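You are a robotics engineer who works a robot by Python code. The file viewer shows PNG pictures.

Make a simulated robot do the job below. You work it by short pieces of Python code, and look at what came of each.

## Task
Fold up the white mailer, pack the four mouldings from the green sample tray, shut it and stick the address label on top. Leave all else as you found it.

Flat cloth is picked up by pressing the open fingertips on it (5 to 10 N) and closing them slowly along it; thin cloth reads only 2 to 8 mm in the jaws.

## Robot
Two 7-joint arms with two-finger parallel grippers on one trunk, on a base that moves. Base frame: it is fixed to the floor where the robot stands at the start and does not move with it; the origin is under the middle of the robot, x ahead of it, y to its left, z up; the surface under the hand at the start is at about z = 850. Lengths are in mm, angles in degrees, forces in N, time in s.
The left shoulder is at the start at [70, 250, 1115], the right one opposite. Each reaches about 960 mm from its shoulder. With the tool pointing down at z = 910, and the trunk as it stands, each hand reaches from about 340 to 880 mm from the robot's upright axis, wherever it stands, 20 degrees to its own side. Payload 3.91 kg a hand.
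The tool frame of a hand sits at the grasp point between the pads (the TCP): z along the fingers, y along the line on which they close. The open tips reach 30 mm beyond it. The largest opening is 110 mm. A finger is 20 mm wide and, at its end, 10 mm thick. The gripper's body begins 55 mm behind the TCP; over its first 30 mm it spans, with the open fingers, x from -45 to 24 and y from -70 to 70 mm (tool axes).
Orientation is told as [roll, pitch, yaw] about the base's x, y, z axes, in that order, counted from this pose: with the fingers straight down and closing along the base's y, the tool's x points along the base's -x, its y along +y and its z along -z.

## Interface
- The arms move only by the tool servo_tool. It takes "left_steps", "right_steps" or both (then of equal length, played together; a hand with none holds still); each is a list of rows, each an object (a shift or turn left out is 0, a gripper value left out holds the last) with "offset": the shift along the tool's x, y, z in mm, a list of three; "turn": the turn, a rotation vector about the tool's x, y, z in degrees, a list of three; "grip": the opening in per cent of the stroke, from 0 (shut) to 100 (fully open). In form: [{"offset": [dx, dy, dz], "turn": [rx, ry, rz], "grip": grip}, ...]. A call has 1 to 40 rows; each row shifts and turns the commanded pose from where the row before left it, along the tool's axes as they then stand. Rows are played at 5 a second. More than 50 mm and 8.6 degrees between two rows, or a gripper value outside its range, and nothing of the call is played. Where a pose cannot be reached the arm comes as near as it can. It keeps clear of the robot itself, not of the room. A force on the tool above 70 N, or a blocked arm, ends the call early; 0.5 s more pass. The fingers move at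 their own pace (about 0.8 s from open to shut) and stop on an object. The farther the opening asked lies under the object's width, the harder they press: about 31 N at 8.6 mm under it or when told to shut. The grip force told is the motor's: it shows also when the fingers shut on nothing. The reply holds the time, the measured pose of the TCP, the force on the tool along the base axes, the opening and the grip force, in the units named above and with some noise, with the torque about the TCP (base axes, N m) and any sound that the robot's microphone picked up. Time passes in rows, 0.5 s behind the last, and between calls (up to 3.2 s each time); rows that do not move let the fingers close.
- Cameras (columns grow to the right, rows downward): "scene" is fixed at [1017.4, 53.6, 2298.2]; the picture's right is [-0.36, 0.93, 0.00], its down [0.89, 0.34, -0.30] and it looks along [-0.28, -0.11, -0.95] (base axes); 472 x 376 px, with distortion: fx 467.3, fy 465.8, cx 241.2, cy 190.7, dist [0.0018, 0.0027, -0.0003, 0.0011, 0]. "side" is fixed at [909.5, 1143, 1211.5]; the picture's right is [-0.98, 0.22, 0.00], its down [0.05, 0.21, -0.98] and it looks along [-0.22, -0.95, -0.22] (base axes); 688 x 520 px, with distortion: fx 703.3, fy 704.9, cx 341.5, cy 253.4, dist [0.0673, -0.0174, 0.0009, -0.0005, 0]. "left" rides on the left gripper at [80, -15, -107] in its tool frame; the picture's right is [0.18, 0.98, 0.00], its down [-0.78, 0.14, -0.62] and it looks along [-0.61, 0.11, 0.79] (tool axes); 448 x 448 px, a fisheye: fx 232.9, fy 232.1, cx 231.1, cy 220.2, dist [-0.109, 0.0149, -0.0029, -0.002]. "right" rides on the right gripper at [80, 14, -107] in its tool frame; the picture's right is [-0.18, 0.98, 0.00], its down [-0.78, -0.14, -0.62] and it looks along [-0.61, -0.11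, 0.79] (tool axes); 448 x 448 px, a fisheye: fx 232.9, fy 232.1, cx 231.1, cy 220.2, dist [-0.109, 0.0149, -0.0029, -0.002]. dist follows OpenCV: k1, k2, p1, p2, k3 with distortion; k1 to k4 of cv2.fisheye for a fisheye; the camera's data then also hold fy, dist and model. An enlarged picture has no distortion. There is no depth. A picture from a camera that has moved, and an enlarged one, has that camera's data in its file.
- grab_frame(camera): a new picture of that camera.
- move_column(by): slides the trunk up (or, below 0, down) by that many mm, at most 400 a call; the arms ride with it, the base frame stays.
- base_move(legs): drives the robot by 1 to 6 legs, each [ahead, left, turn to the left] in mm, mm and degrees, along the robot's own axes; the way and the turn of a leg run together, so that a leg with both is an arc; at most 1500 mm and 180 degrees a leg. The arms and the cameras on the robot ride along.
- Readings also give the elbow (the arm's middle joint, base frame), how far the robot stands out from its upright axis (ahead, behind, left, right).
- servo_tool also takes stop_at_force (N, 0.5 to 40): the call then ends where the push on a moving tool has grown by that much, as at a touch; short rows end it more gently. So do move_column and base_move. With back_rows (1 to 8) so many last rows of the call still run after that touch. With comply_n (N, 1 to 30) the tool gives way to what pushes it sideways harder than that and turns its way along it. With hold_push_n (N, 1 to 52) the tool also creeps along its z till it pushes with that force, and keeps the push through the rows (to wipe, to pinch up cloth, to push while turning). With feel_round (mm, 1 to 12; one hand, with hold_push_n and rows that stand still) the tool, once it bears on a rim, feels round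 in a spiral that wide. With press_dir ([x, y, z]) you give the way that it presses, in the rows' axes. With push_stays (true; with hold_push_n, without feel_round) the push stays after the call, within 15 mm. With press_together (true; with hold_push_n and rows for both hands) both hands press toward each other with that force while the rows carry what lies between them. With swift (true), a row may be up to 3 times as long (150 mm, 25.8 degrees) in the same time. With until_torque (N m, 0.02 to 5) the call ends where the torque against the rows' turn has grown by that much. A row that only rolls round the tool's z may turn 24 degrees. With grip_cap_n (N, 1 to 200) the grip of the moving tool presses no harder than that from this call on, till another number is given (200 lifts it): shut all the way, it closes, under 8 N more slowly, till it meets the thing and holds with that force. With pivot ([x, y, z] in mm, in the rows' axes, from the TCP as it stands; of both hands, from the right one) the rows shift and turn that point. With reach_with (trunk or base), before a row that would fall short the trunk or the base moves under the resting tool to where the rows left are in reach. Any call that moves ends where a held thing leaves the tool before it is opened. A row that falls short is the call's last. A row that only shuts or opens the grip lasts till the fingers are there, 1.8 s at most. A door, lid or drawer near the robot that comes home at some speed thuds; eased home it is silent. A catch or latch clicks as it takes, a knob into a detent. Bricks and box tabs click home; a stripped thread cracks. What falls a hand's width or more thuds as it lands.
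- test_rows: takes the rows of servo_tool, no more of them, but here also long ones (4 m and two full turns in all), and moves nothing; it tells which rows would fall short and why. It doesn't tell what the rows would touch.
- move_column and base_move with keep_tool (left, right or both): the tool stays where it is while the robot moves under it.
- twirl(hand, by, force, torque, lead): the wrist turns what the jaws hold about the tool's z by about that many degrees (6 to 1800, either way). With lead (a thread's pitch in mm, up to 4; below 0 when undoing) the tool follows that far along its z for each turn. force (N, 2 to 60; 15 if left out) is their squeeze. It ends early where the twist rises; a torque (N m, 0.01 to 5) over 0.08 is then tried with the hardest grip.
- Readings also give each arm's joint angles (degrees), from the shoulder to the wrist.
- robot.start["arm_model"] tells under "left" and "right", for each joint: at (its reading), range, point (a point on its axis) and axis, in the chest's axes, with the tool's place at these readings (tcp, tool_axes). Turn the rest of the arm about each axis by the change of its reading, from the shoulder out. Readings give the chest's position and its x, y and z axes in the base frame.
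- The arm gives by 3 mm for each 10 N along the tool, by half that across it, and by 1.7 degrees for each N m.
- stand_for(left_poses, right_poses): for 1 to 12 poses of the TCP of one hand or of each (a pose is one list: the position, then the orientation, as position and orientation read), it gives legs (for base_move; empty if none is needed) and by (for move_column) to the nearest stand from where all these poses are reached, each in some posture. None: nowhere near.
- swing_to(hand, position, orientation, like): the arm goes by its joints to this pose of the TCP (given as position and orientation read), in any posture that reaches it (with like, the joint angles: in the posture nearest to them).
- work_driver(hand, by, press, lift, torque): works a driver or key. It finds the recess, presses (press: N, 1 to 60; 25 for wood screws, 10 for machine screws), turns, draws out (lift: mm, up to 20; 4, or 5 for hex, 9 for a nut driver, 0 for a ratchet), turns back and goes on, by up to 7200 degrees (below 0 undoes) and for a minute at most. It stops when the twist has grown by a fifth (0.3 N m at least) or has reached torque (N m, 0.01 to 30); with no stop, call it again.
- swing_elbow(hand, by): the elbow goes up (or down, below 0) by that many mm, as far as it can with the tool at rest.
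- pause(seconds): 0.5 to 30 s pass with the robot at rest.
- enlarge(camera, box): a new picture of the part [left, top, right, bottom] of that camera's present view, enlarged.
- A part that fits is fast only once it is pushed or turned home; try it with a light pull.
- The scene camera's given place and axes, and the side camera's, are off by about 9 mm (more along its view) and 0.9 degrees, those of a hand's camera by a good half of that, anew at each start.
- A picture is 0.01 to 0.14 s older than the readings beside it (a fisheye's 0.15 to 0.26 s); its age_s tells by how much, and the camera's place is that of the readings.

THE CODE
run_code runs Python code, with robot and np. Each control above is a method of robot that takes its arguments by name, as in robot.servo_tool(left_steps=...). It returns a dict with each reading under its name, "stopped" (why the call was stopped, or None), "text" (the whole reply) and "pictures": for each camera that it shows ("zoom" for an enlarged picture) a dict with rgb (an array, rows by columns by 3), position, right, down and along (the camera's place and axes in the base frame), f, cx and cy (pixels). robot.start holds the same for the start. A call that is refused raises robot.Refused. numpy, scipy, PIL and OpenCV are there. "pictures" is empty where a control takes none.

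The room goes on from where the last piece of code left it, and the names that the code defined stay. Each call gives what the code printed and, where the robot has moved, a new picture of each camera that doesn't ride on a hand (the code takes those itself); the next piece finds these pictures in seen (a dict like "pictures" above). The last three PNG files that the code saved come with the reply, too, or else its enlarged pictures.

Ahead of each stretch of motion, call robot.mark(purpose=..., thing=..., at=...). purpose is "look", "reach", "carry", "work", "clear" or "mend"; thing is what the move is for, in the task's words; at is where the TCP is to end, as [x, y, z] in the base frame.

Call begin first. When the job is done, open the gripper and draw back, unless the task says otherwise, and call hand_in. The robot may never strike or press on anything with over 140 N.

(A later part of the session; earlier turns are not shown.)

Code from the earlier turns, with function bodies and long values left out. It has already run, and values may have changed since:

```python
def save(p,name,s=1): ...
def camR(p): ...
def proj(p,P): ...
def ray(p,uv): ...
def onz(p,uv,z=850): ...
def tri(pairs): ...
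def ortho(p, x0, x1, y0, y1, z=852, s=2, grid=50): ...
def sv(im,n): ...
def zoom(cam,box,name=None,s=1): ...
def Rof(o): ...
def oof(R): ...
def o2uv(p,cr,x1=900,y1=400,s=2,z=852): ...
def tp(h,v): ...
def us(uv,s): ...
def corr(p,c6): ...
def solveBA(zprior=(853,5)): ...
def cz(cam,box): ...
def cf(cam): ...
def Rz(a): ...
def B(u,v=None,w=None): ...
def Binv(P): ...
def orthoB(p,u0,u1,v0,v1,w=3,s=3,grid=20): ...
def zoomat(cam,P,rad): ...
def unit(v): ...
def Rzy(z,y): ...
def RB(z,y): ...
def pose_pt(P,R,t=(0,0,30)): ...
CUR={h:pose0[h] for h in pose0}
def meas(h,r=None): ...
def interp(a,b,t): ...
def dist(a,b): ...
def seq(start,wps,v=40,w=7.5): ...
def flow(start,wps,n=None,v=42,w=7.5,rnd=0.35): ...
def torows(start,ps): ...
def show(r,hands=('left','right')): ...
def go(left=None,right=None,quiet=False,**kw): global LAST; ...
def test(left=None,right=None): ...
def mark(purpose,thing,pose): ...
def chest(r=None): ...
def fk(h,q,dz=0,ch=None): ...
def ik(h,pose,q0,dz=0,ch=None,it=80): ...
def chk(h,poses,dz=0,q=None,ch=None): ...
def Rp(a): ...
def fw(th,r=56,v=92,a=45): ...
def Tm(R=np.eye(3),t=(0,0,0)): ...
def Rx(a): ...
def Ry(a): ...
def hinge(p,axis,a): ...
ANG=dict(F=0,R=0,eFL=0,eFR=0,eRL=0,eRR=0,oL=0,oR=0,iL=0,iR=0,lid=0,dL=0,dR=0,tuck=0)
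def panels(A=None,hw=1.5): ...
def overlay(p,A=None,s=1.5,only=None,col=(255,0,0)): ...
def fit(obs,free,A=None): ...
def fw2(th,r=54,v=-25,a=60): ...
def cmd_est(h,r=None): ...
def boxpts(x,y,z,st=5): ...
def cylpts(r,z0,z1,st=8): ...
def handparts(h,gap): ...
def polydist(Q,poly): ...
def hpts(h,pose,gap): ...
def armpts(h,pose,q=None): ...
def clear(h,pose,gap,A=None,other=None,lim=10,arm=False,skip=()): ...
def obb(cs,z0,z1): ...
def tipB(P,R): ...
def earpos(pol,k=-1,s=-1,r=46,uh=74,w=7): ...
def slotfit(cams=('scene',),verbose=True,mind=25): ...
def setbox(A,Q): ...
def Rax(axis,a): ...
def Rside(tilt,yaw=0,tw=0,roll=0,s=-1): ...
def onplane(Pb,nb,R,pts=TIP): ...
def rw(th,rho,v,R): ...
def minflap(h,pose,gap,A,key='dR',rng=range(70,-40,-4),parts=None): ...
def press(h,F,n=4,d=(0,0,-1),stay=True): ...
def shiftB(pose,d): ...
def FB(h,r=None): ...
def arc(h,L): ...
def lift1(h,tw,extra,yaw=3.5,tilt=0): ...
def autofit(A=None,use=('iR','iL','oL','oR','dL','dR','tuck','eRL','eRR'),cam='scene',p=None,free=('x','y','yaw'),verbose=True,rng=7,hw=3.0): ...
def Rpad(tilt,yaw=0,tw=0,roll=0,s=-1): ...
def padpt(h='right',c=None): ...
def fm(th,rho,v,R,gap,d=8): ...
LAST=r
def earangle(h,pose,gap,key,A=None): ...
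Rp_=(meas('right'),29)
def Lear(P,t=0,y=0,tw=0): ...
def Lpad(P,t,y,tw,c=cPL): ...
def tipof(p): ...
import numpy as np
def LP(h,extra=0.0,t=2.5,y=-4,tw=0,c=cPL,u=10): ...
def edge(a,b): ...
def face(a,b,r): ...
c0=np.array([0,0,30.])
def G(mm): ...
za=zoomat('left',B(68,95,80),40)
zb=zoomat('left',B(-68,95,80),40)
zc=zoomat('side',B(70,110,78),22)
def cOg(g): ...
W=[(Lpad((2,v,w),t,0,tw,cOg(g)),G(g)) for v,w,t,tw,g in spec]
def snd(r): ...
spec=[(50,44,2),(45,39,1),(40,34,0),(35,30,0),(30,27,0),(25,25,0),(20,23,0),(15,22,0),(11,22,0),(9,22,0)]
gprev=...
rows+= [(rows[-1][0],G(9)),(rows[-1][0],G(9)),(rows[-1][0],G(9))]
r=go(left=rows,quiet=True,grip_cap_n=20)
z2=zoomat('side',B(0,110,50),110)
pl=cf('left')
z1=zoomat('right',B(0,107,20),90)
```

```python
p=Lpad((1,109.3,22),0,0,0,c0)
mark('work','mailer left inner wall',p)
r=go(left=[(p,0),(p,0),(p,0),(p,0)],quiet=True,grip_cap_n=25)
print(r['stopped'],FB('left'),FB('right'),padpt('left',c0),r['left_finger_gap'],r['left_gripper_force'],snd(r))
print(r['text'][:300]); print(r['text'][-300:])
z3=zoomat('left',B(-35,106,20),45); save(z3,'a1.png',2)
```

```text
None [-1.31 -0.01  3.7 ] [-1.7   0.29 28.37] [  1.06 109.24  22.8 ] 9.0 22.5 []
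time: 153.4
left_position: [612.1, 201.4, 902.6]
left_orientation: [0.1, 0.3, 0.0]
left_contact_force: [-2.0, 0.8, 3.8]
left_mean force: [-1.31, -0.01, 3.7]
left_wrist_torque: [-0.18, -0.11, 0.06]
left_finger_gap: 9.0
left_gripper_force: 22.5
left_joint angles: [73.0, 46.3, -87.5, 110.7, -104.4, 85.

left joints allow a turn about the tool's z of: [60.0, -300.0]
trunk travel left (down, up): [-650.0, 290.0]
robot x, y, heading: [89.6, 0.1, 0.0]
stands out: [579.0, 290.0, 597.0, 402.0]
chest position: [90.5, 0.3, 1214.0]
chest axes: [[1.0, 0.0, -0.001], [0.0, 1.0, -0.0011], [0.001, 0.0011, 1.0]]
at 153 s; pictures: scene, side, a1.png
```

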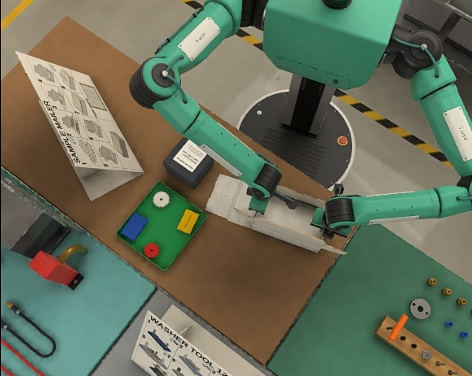

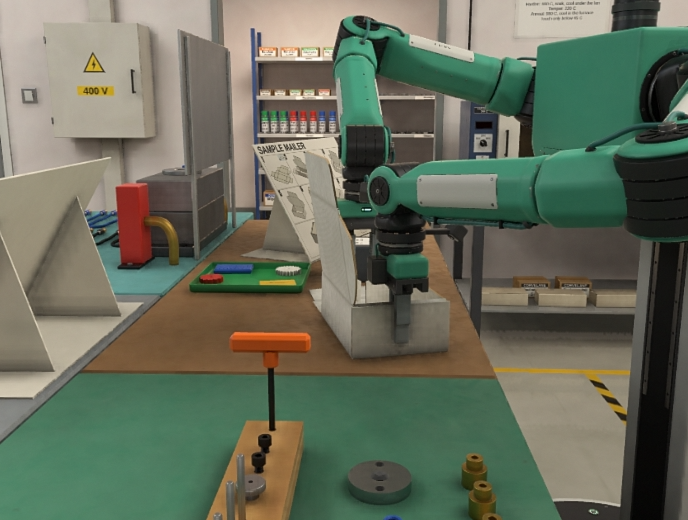

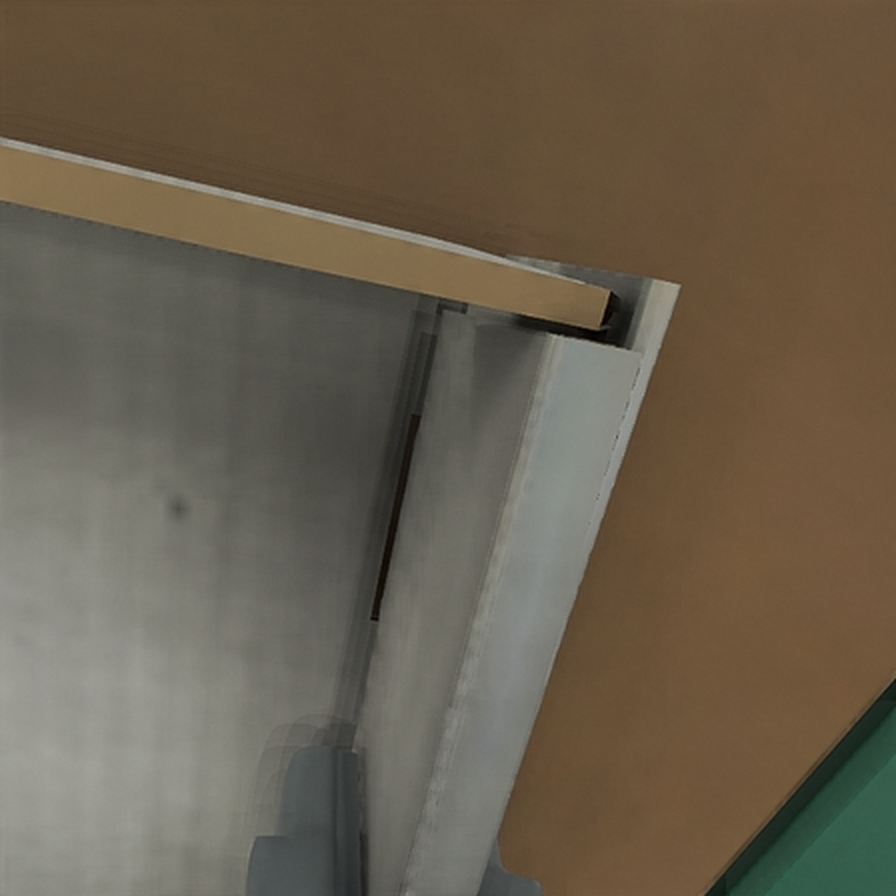

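```python
rows=[(Lpad((1,109.3,w),0,0,0,c0),0) for w in (20,18,16,14,12)]
rows+=[rows[-1]]*2
mark('work','mailer left inner wall',rows[-1][0])
r=go(left=rows,quiet=True)
print(r['stopped'],FB('left'),FB('right'),padpt('left',c0),r['left_finger_gap'],r['left_gripper_force'],snd(r))
print(list(r.keys()))
z3=zoomat('left',B(-35,106,20),45); save(z3,'a1.png',2)
zc=zoomat('side',B(0,110,60),90); save(zc,'a2.png',1.3)
```

```text
None [-3.67  1.16 26.42] [ 0.29  2.01 27.66] [  1.11 109.19  22.7 ] 9.0 22.2 []
['stopped', 'text', 'time', 'left_position', 'left_orientation', 'left_contact_force', 'left_mean force', 'left_wrist_torque', 'left_finger_gap', 'left_gripper_force', 'left_joint angles', 'left_elbow', 'right_position', 'right_orientation', 'right_contact_force', 'right_mean force', 'right_still pressing with', 'right_wrist_torque', 'right_finger_gap', 'right_gripper_force', 'right_joint angles', 'right_elbow', "left joints allow a turn about the tool's z of", 'trunk travel left (down, up)', 'robot x, y, heading', 'stands out', 'chest position', 'chest axes', 'pictures']
at 155 s; pictures: scene, side, a1.png, a2.png
```

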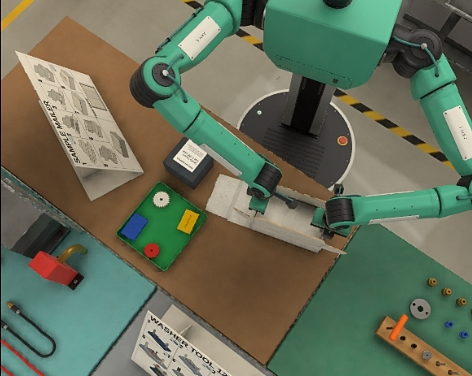

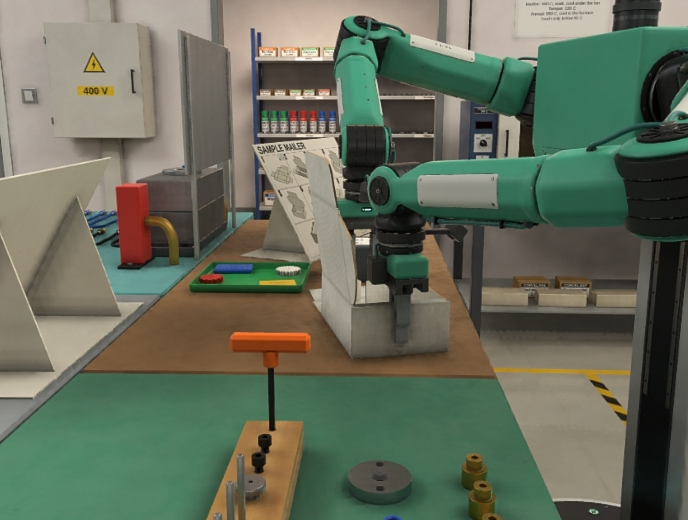

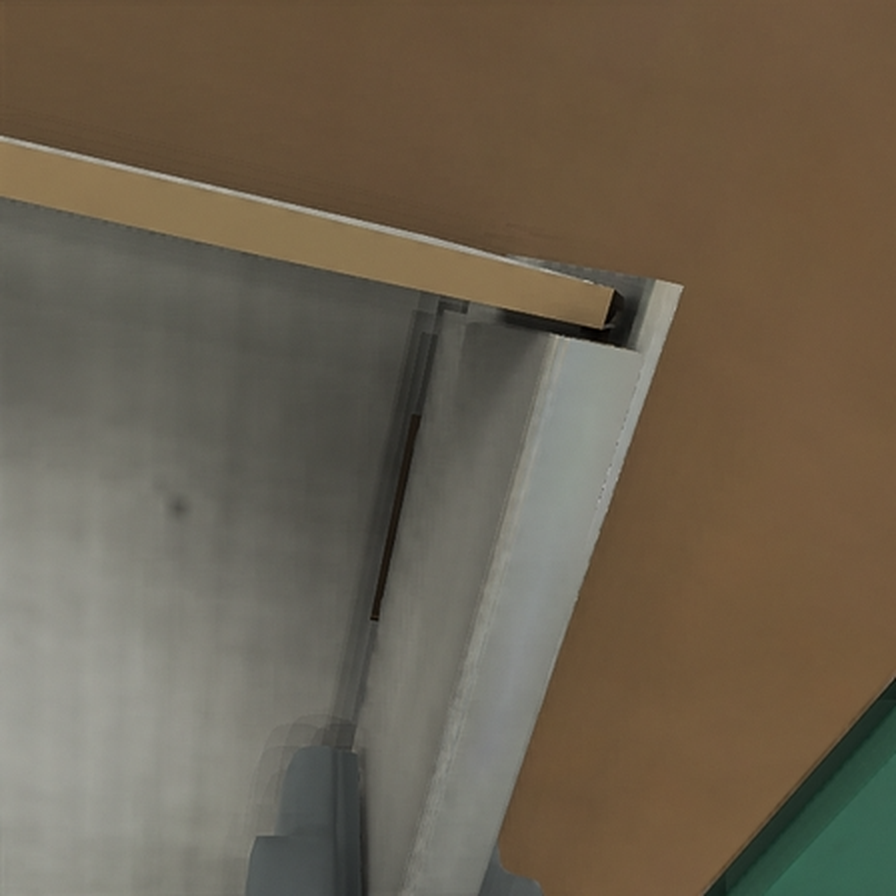

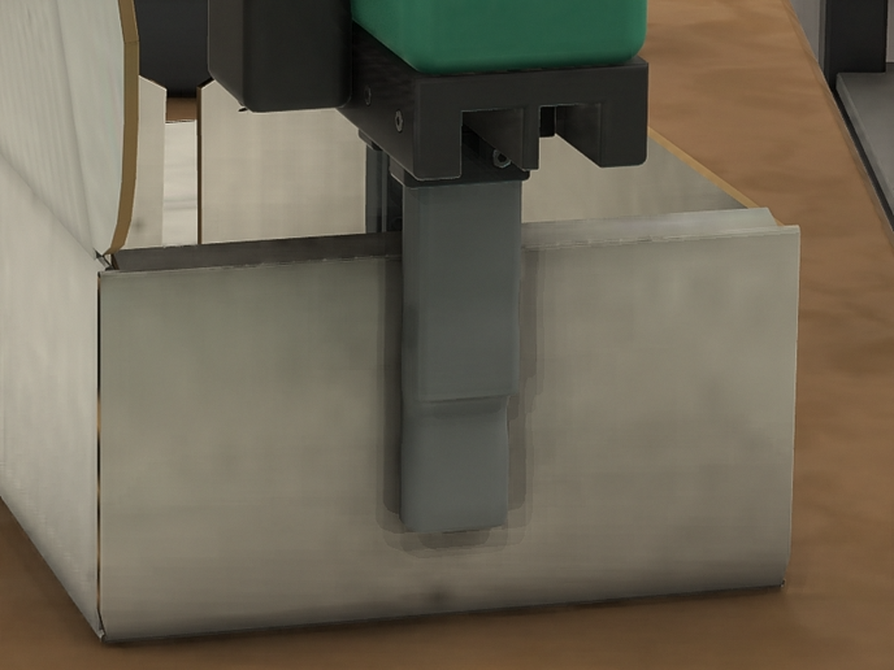

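```python
zc=zoomat('side',B(70,110,78),22); zd=zoomat('side',B(-68,110,78),22)
save(zc,'a1.png',1.2); save(zd,'a2.png',1.2)
z1=zoomat('scene',B(-30,100,30),60); save(z1,'a3.png',2)
```

```text
at 155 s; pictures: a1.png, a2.png, a3.png
```

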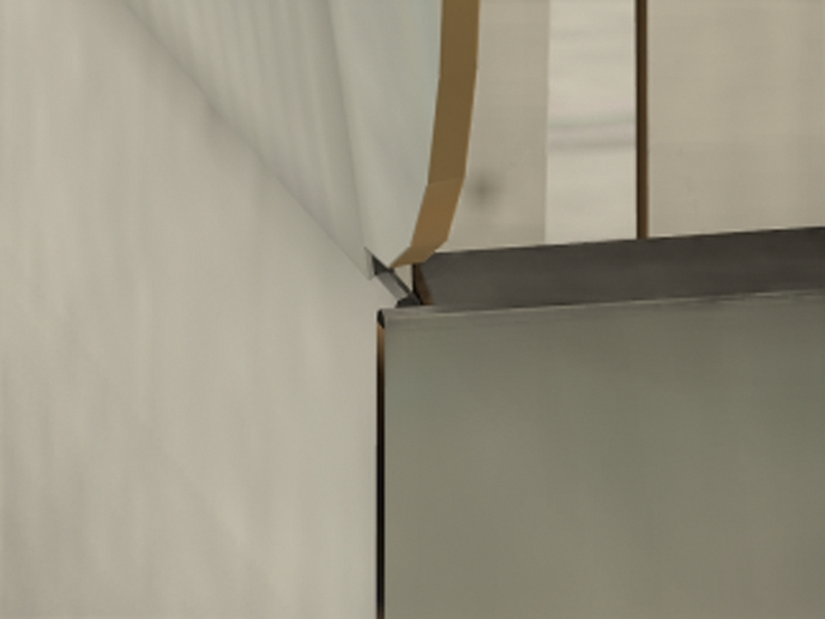

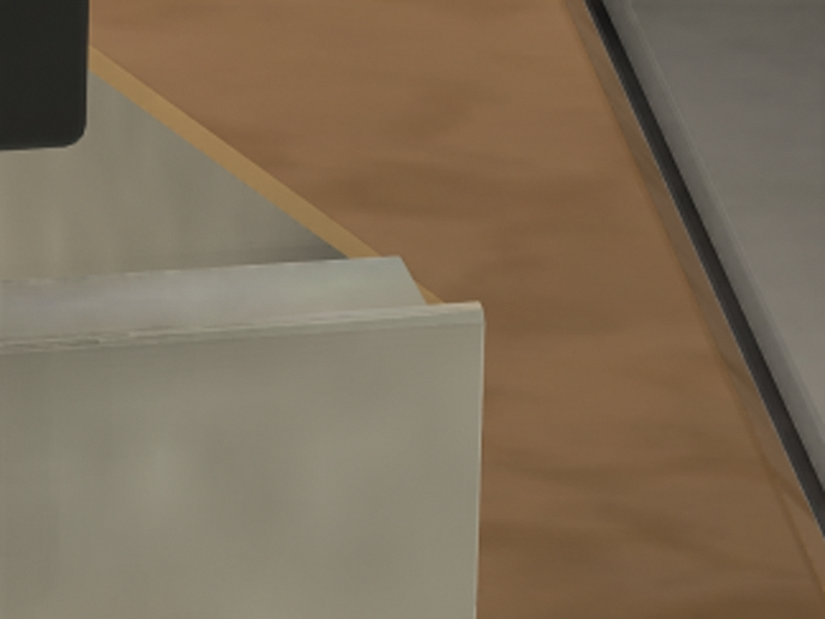

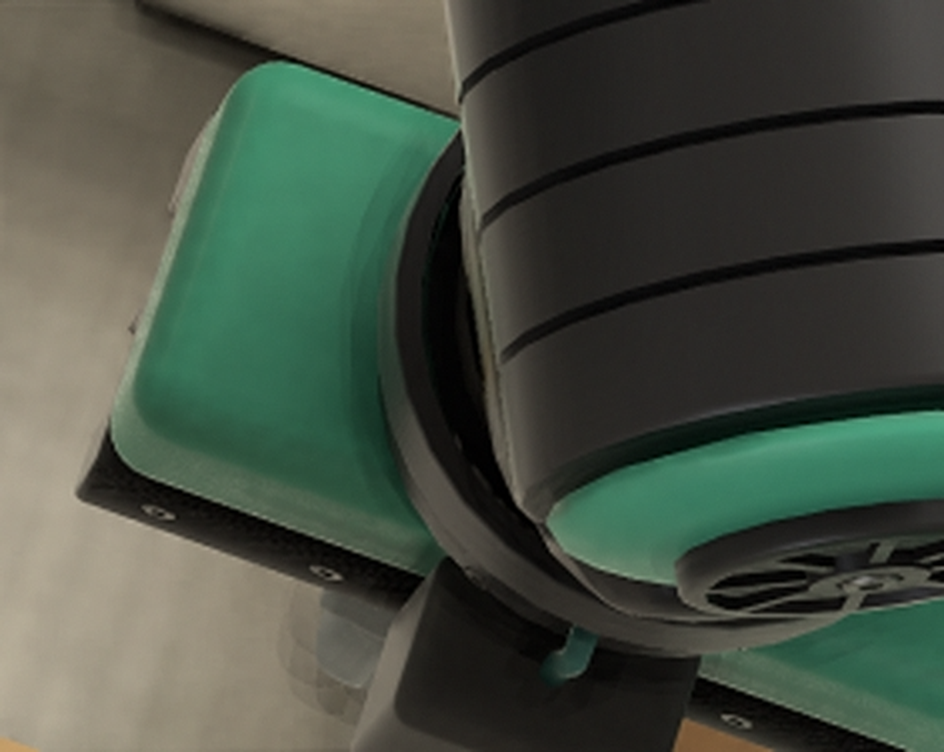

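```python
rows=[(Lpad((1,109.3,w),0,0,0,c0),0) for w in (10,8,6,4,2)]
rows+=[rows[-1]]*2
mark('work','mailer left inner wall',Lpad((1,109.3,20),0,0,0,c0))
r=go(left=rows,quiet=True)
print(r['stopped'],FB('left'),FB('right'),padpt('left',c0),r['left_finger_gap'],r['left_gripper_force'],snd(r))
zd=zoomat('side',B(-68,110,78),22); save(zd,'a2.png',1.2)
z3=zoomat('left',B(-35,106,20),45); save(z3,'a1.png',2)
```

```text
None [-2.63  5.61 32.93] [ 0.37  0.28 27.67] [  1.87 108.49  14.7 ] 9.2 22.8 []
at 156 s; pictures: scene, side, a2.png, a1.png
```

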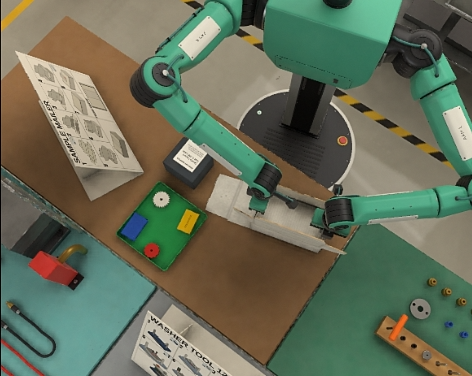

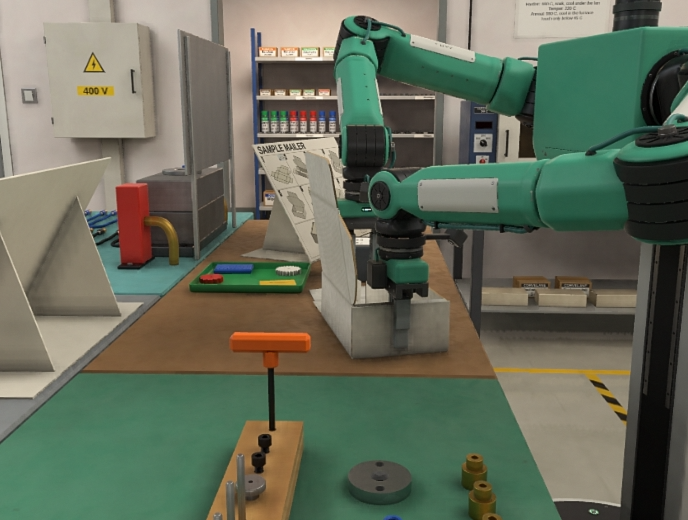

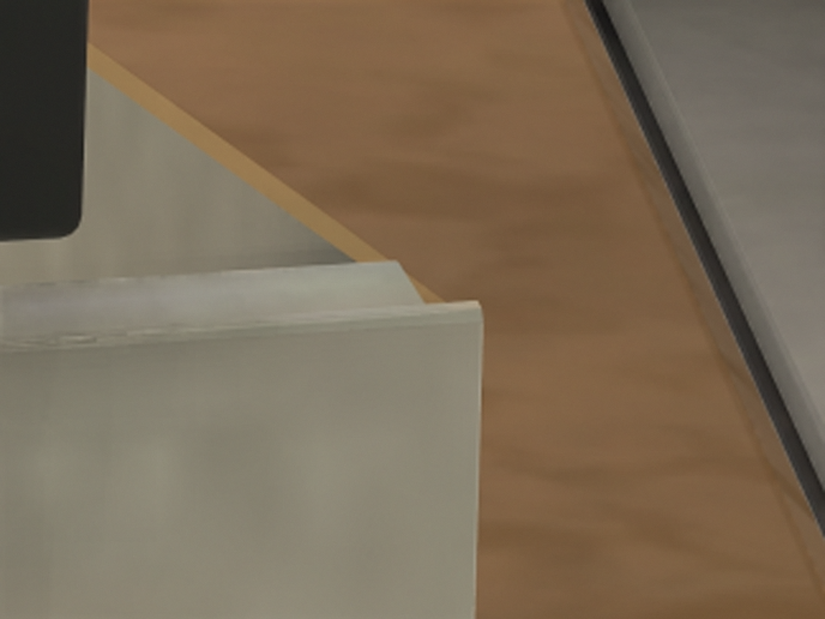

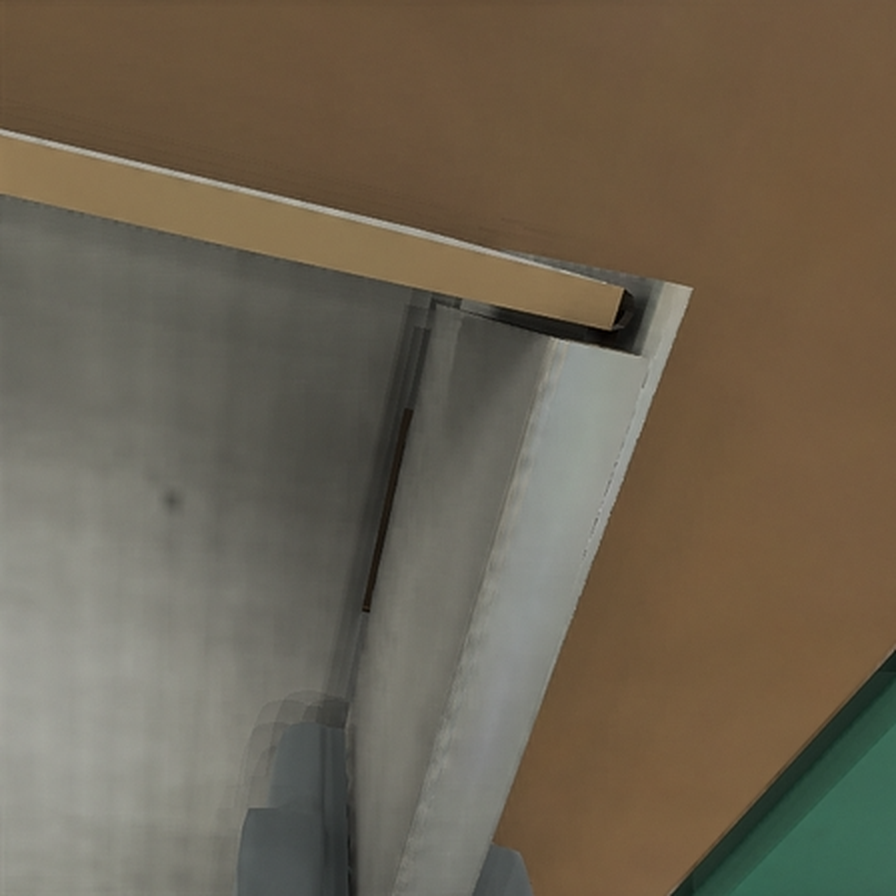

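```python
rows=[(Lpad((1.5,109,8),0,0,0,c0),0),(Lpad((1.5,109,14.5),0,0,0,c0),0),(Lpad((1.5,109,15),0,0,0,c0),G(14)),(Lpad((1.5,109,18),0,0,0,c0),G(22)),(Lpad((1.5,109,26),0,0,0,c0),G(22))]
mark('work','mailer left inner wall',rows[-1][0])
r=go(left=rows,quiet=True)
print(r['stopped'],FB('left'),FB('right'),padpt('left',c0),r['left_finger_gap'],r['left_gripper_force'],snd(r))
zd=zoomat('side',B(-68,110,78),22); save(zd,'a2.png',1.2)
z3=zoomat('left',B(-35,106,20),45); save(z3,'a1.png',2)
```

```text
None [ 0.9 -0.4 -0.7] [-2.2 -0.2 27.7] [  0.96 109.25  25.7 ] 21.8 0.1 []
at 158 s; pictures: scene, side, a2.png, a1.png
```

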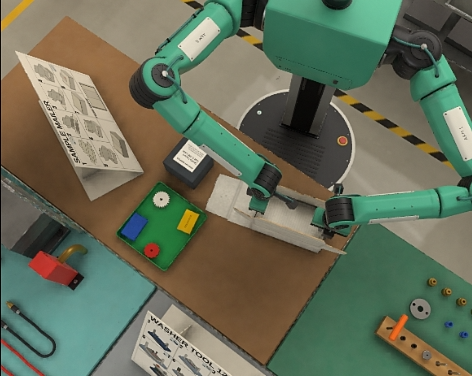

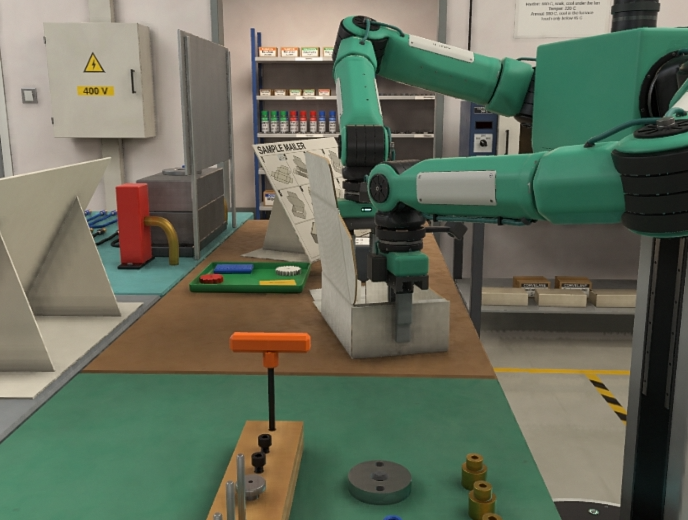

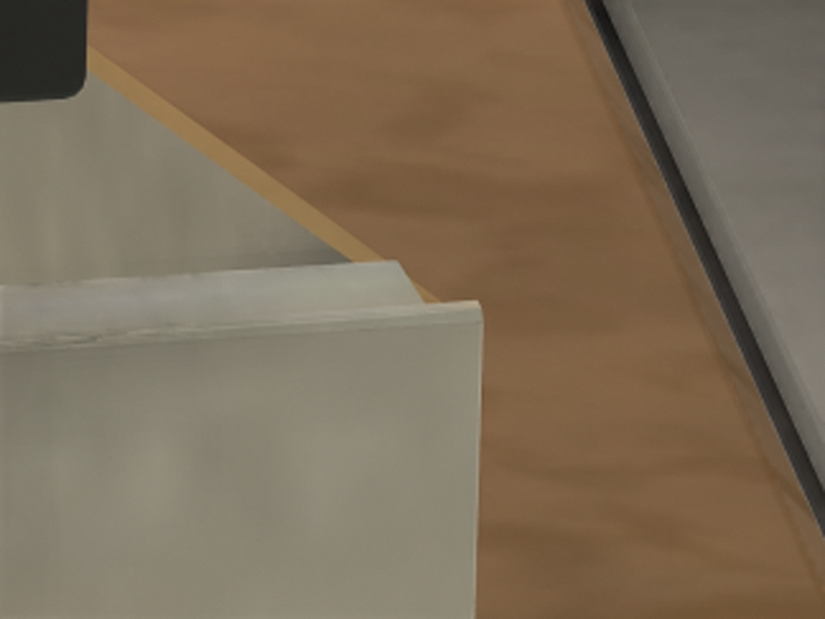

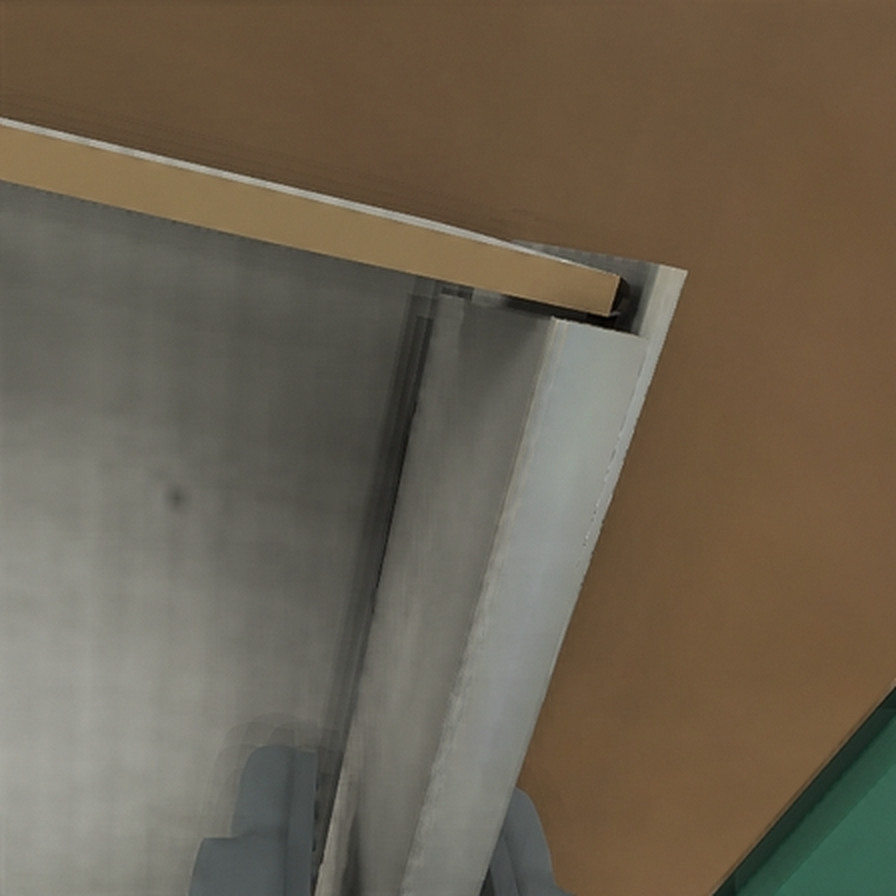

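```python
P=lambda v,w: Lpad((1,v,w),0,0,0,c0)
rows=[(P(109.3,50),G(22)),(P(109.5,75),G(22)),(P(110,90),G(22)),(P(110,93),0),(P(110,91),0),(P(110,86),0),(P(110,82),0)]
rows+=[(P(110,w),0) for w in (79,76.5,74,71.5,69,67)]
rows+=[rows[-1]]*2
mark('work','mailer left inner wall',P(110,79))
r=go(left=rows,quiet=True)
print(r['stopped'],FB('left'),FB('right'),padpt('left',c0),r['left_finger_gap'],r['left_gripper_force'],snd(r))
print(list(r.keys())[-12:])
zd=zoomat('side',B(-68,110,78),22); save(zd,'a2.png',1.2)
z3=zoomat('left',B(-35,106,20),55); save(z3,'a1.png',2)
```

```text
None [-2.1   1.04 26.83] [ 0.64  1.73 27.95] [  0.32 108.34  78.  ] 0.0 0.3 ['heard: click, click']
['right_finger_gap', 'right_gripper_force', 'right_joint angles', 'right_elbow', "left joints allow a turn about the tool's z of", 'trunk travel left (down, up)', 'robot x, y, heading', 'stands out', 'chest position', 'chest axes', 'heard', 'pictures']
at 161 s; pictures: scene, side, a2.png, a1.png
```

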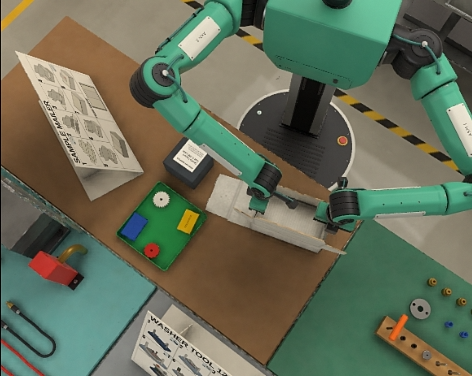

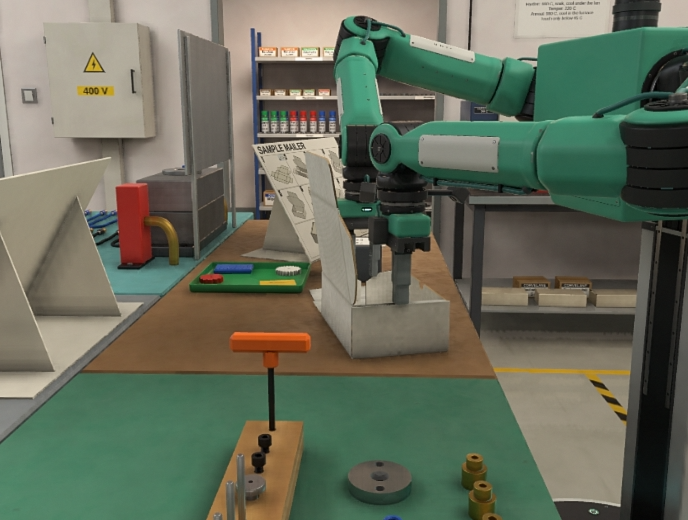

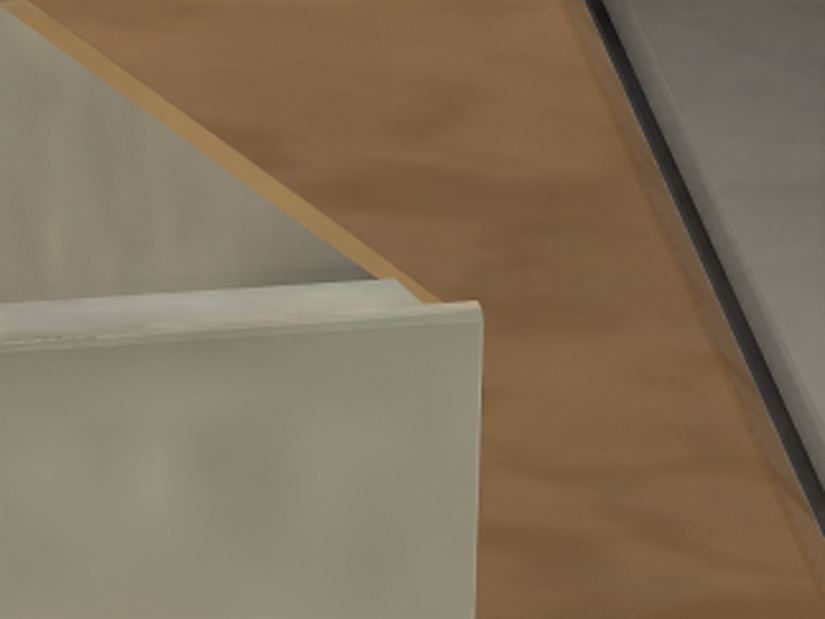

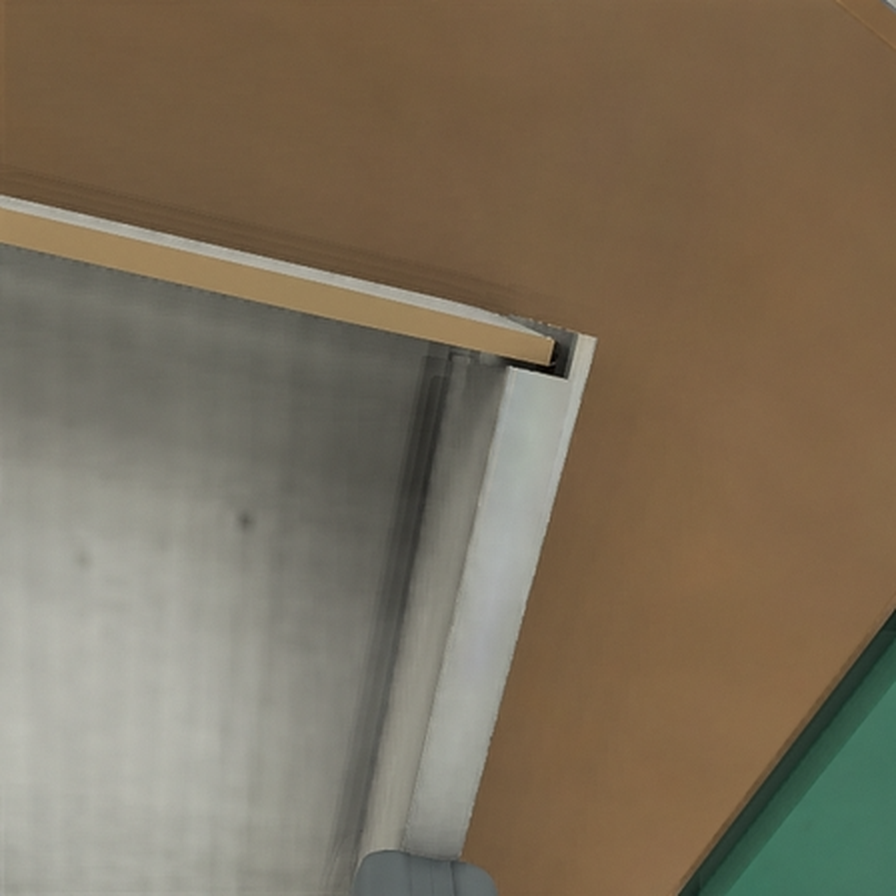

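```python
ANG.update(oL=90,iL=180,eFL=90,eRL=90,R=90.5)
CUR['right']=cmd_est('right')
print(Binv(tipof(CUR['right'])), Binv(tipof(meas('right'))))
R0=Rside(0)
p1=tipB((0.7,-107,76),R0); p2=tipB((0.7,-112,88),R0); p3=tipB((0.7,-130,92),R0)
mark('clear','mailer right ears',p3)
r=go(right=seq(CUR['right'],[(p1,G(28),10),(p2,G(28),20),(p3,G(28),20)]),quiet=True)
print(r['stopped'],FB('left'),FB('right'),Binv(tipof(meas('right'))),snd(r))
pr=cf('right'); z1=zoomat('scene',B(0,-90,40),150)
sv(overlay(pr,dict(ANG,eFR=90,eRR=90),2,only=['eFR','eRR','F','R','oR','iR']),'a1.png'); sv(overlay(z1,dict(ANG,eFR=90,eRR=90),2,only=['eFR','eRR','F','R','oR','iR']),'a2.png')
z3=zoomat('right',B(0,-112,20),70); save(z3,'a3.png',2)
```

```text
[-609.72 -197.17 -791.41] [-609.66 -197.05 -782.89]
None [-6.2  1.1 27.2] [-0.2 -0.5 -0.5] [-610.13 -224.92 -760.29] []
at 163 s; pictures: scene, side, a1.png, a2.png, a3.png
```

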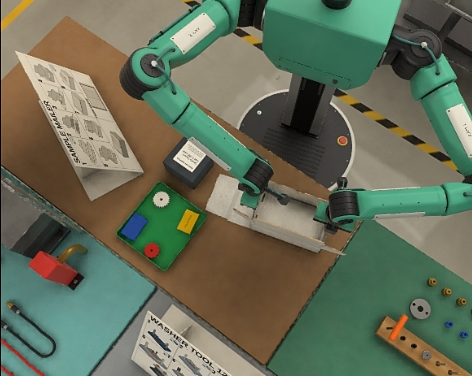

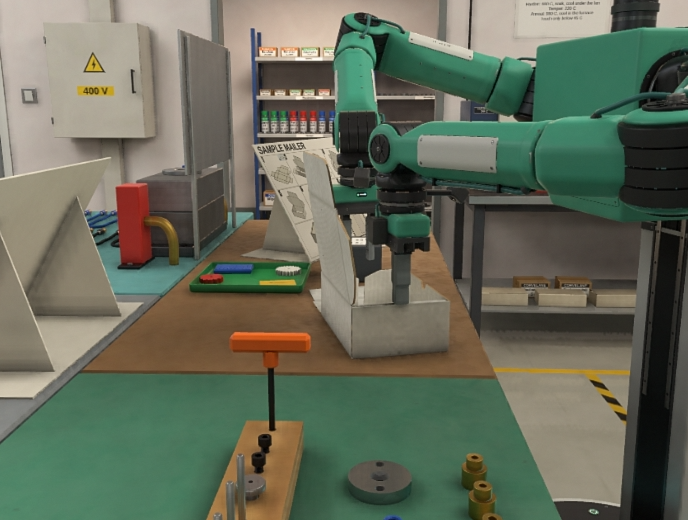

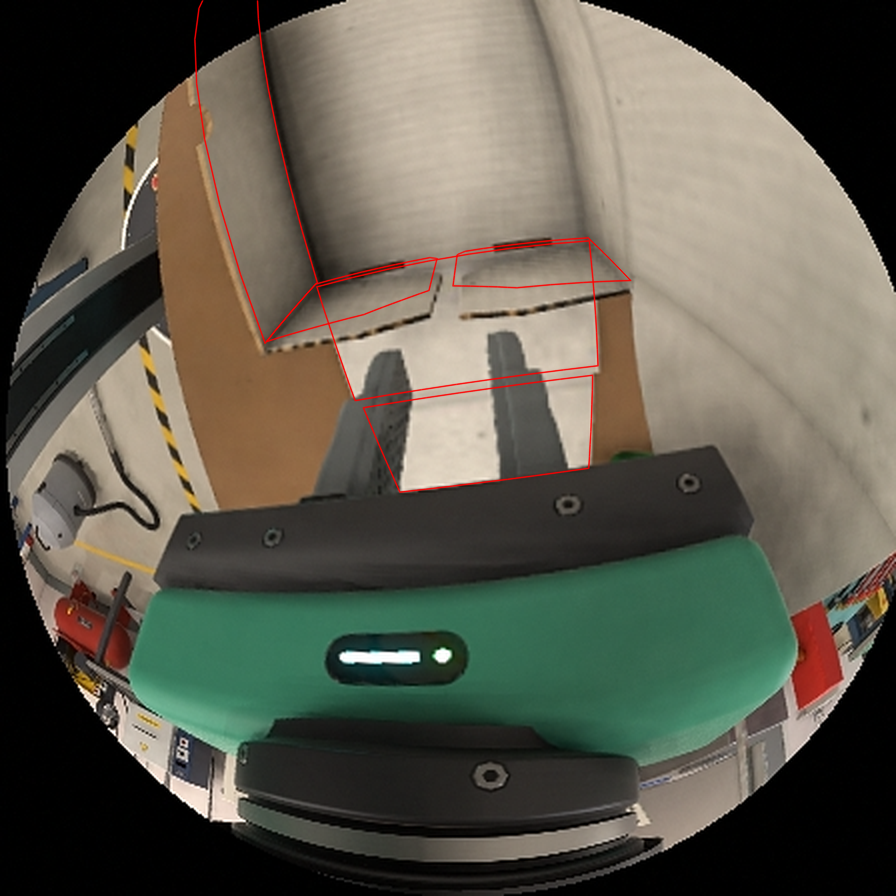

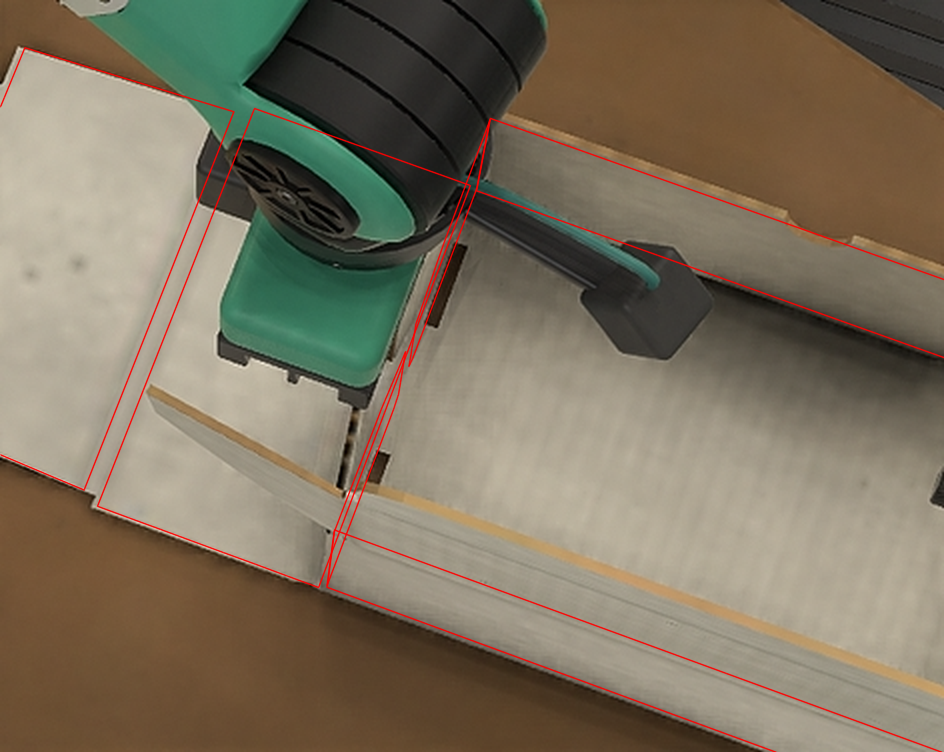

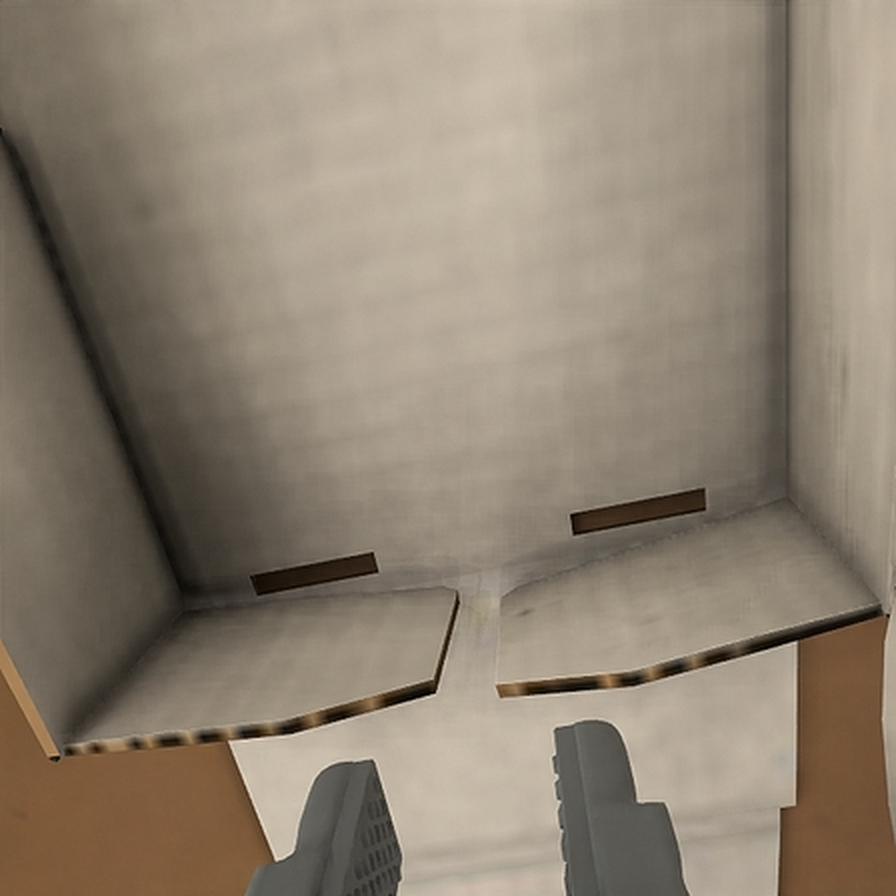

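```python
ANG.update(eFR=84,eRR=84,F=88.7,R=89)
Lp_=(meas('left'),0)
spec=[(-131,70,3,14),(-129,53,5,14),(-112,52,7,16),(-98,52,9,24),(-84,52,10,42),(-73,52,10,62),(-66,52,10,80),(-63,52,10,92)]
W=[(tipB((1.0,v,w),Rside(t)),G(g)) for v,w,t,g in spec]
for (p,g),s in zip(W,spec):
    # ear angle that the leading outer corner of a finger enforces
    al=np.degrees(np.arctan2(s[0]+10+110,70.5-(s[3]/2+10))); rr=np.hypot(s[0]+10+110,70.5-(s[3]/2+10))
    print(s,'ear',round(90+al),'r',round(rr),clear('right',p,g*1.1,ANG,other=Lp_,lim=14,skip=('eFR','eRR')))
print(test(right=seq(CUR['right'],W))['text'])
```

```text
(-131, 70, 3, 14) ear 78 r 55 
(-129, 53, 5, 14) ear 80 r 54 body~dR 11
(-112, 52, 7, 16) ear 99 r 53 body~dR 13
(-98, 52, 9, 24) ear 114 r 53 
(-84, 52, 10, 42) ear 132 r 53 
(-73, 52, 10, 62) ear 148 r 55 
(-66, 52, 10, 80) ear 159 r 58 cam~OTHER 35
(-63, 52, 10, 92) ear 166 r 59 f+~R 11; f+~lid 11; f-~F 13; cam~OTHER 32
every row is in reach
every row is in reach
at 163 s; pictures: scene, side
```

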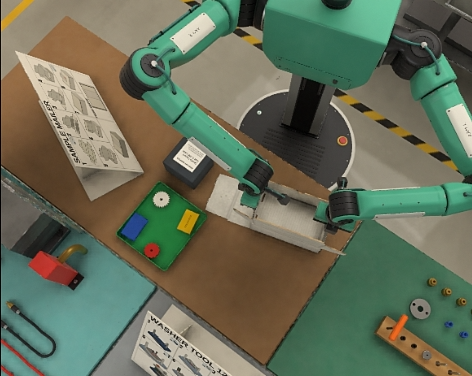

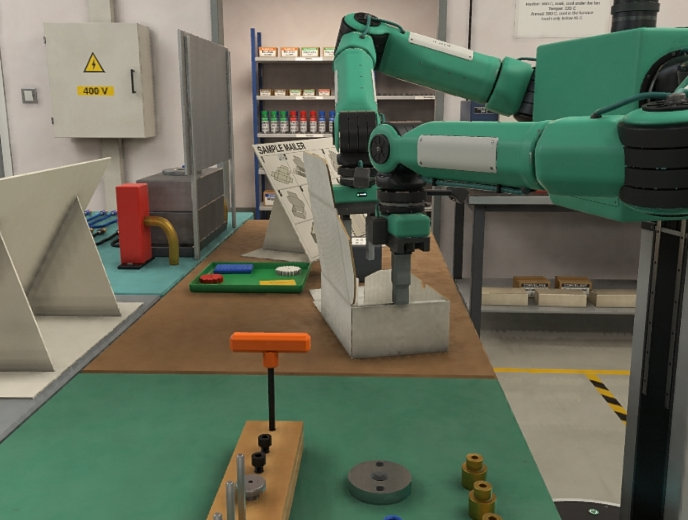

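```python
CUR['right']=meas('right')
spec=[(-134,72,3,16),(-130,53,5,16),(-112,52,7,18),(-98,52,9,26),(-84,52,10,44),(-73,52,10,64),(-66,52,10,82),(-63,52,10,94),(-63,52,10,99),(-63,52,10,99)]
W=[(tipB((0.8,v,w),Rside(t)),G(g),25) for v,w,t,g in spec]
mark('work','mailer right ears',W[-1][0])
r=go(right=seq(CUR['right'],W),quiet=True)
print(r['stopped'],FB('left'),FB('right'),tipof(meas('right')),r['right_finger_gap'],r['right_gripper_force'],snd(r))
pr=cf('right'); save(pr,'a1.png',2)
```

```text
None [-5.24  0.64 26.72] [-0.03 -0.85 -0.02] [  1.45 -63.1   51.16] 99.2 0.1 []
at 165 s; pictures: scene, side, a1.png
```

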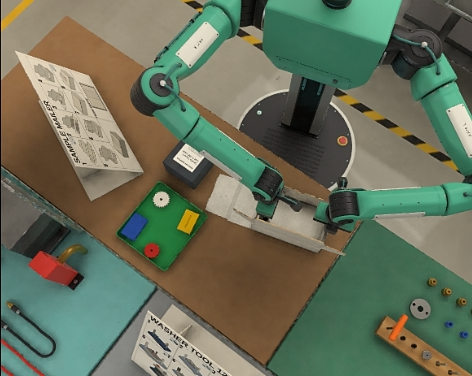

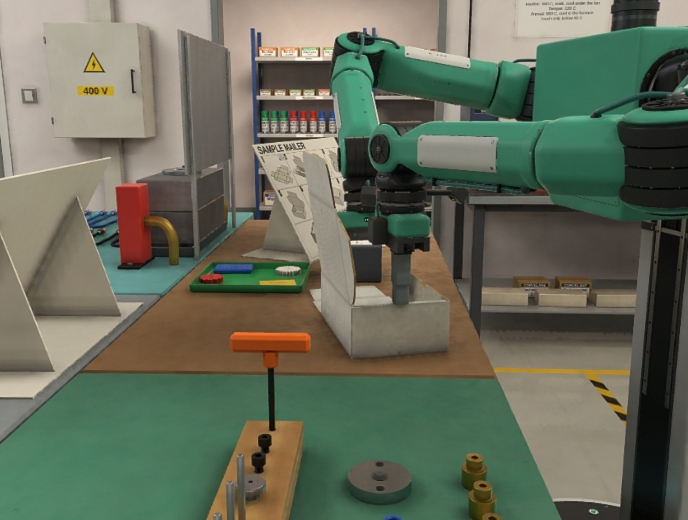

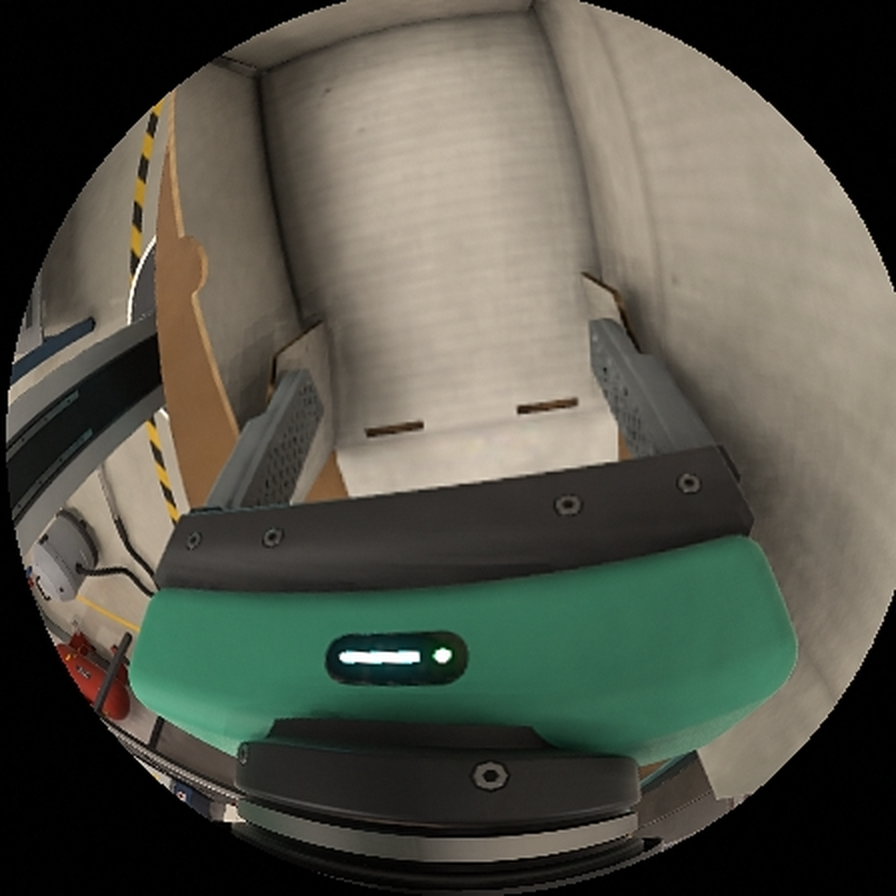

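```python
sv(overlay(pr,dict(ANG,eFR=171,eRR=171),3,only=['eFR','eRR','F','R'])[600:1400,500:1344] if False else overlay(pr,dict(ANG,eFR=171,eRR=171),3,only=['eFR','eRR','F','R'])[300:900,250:1150],'a1.png')
```

```text
at 165 s; pictures: a1.png
```

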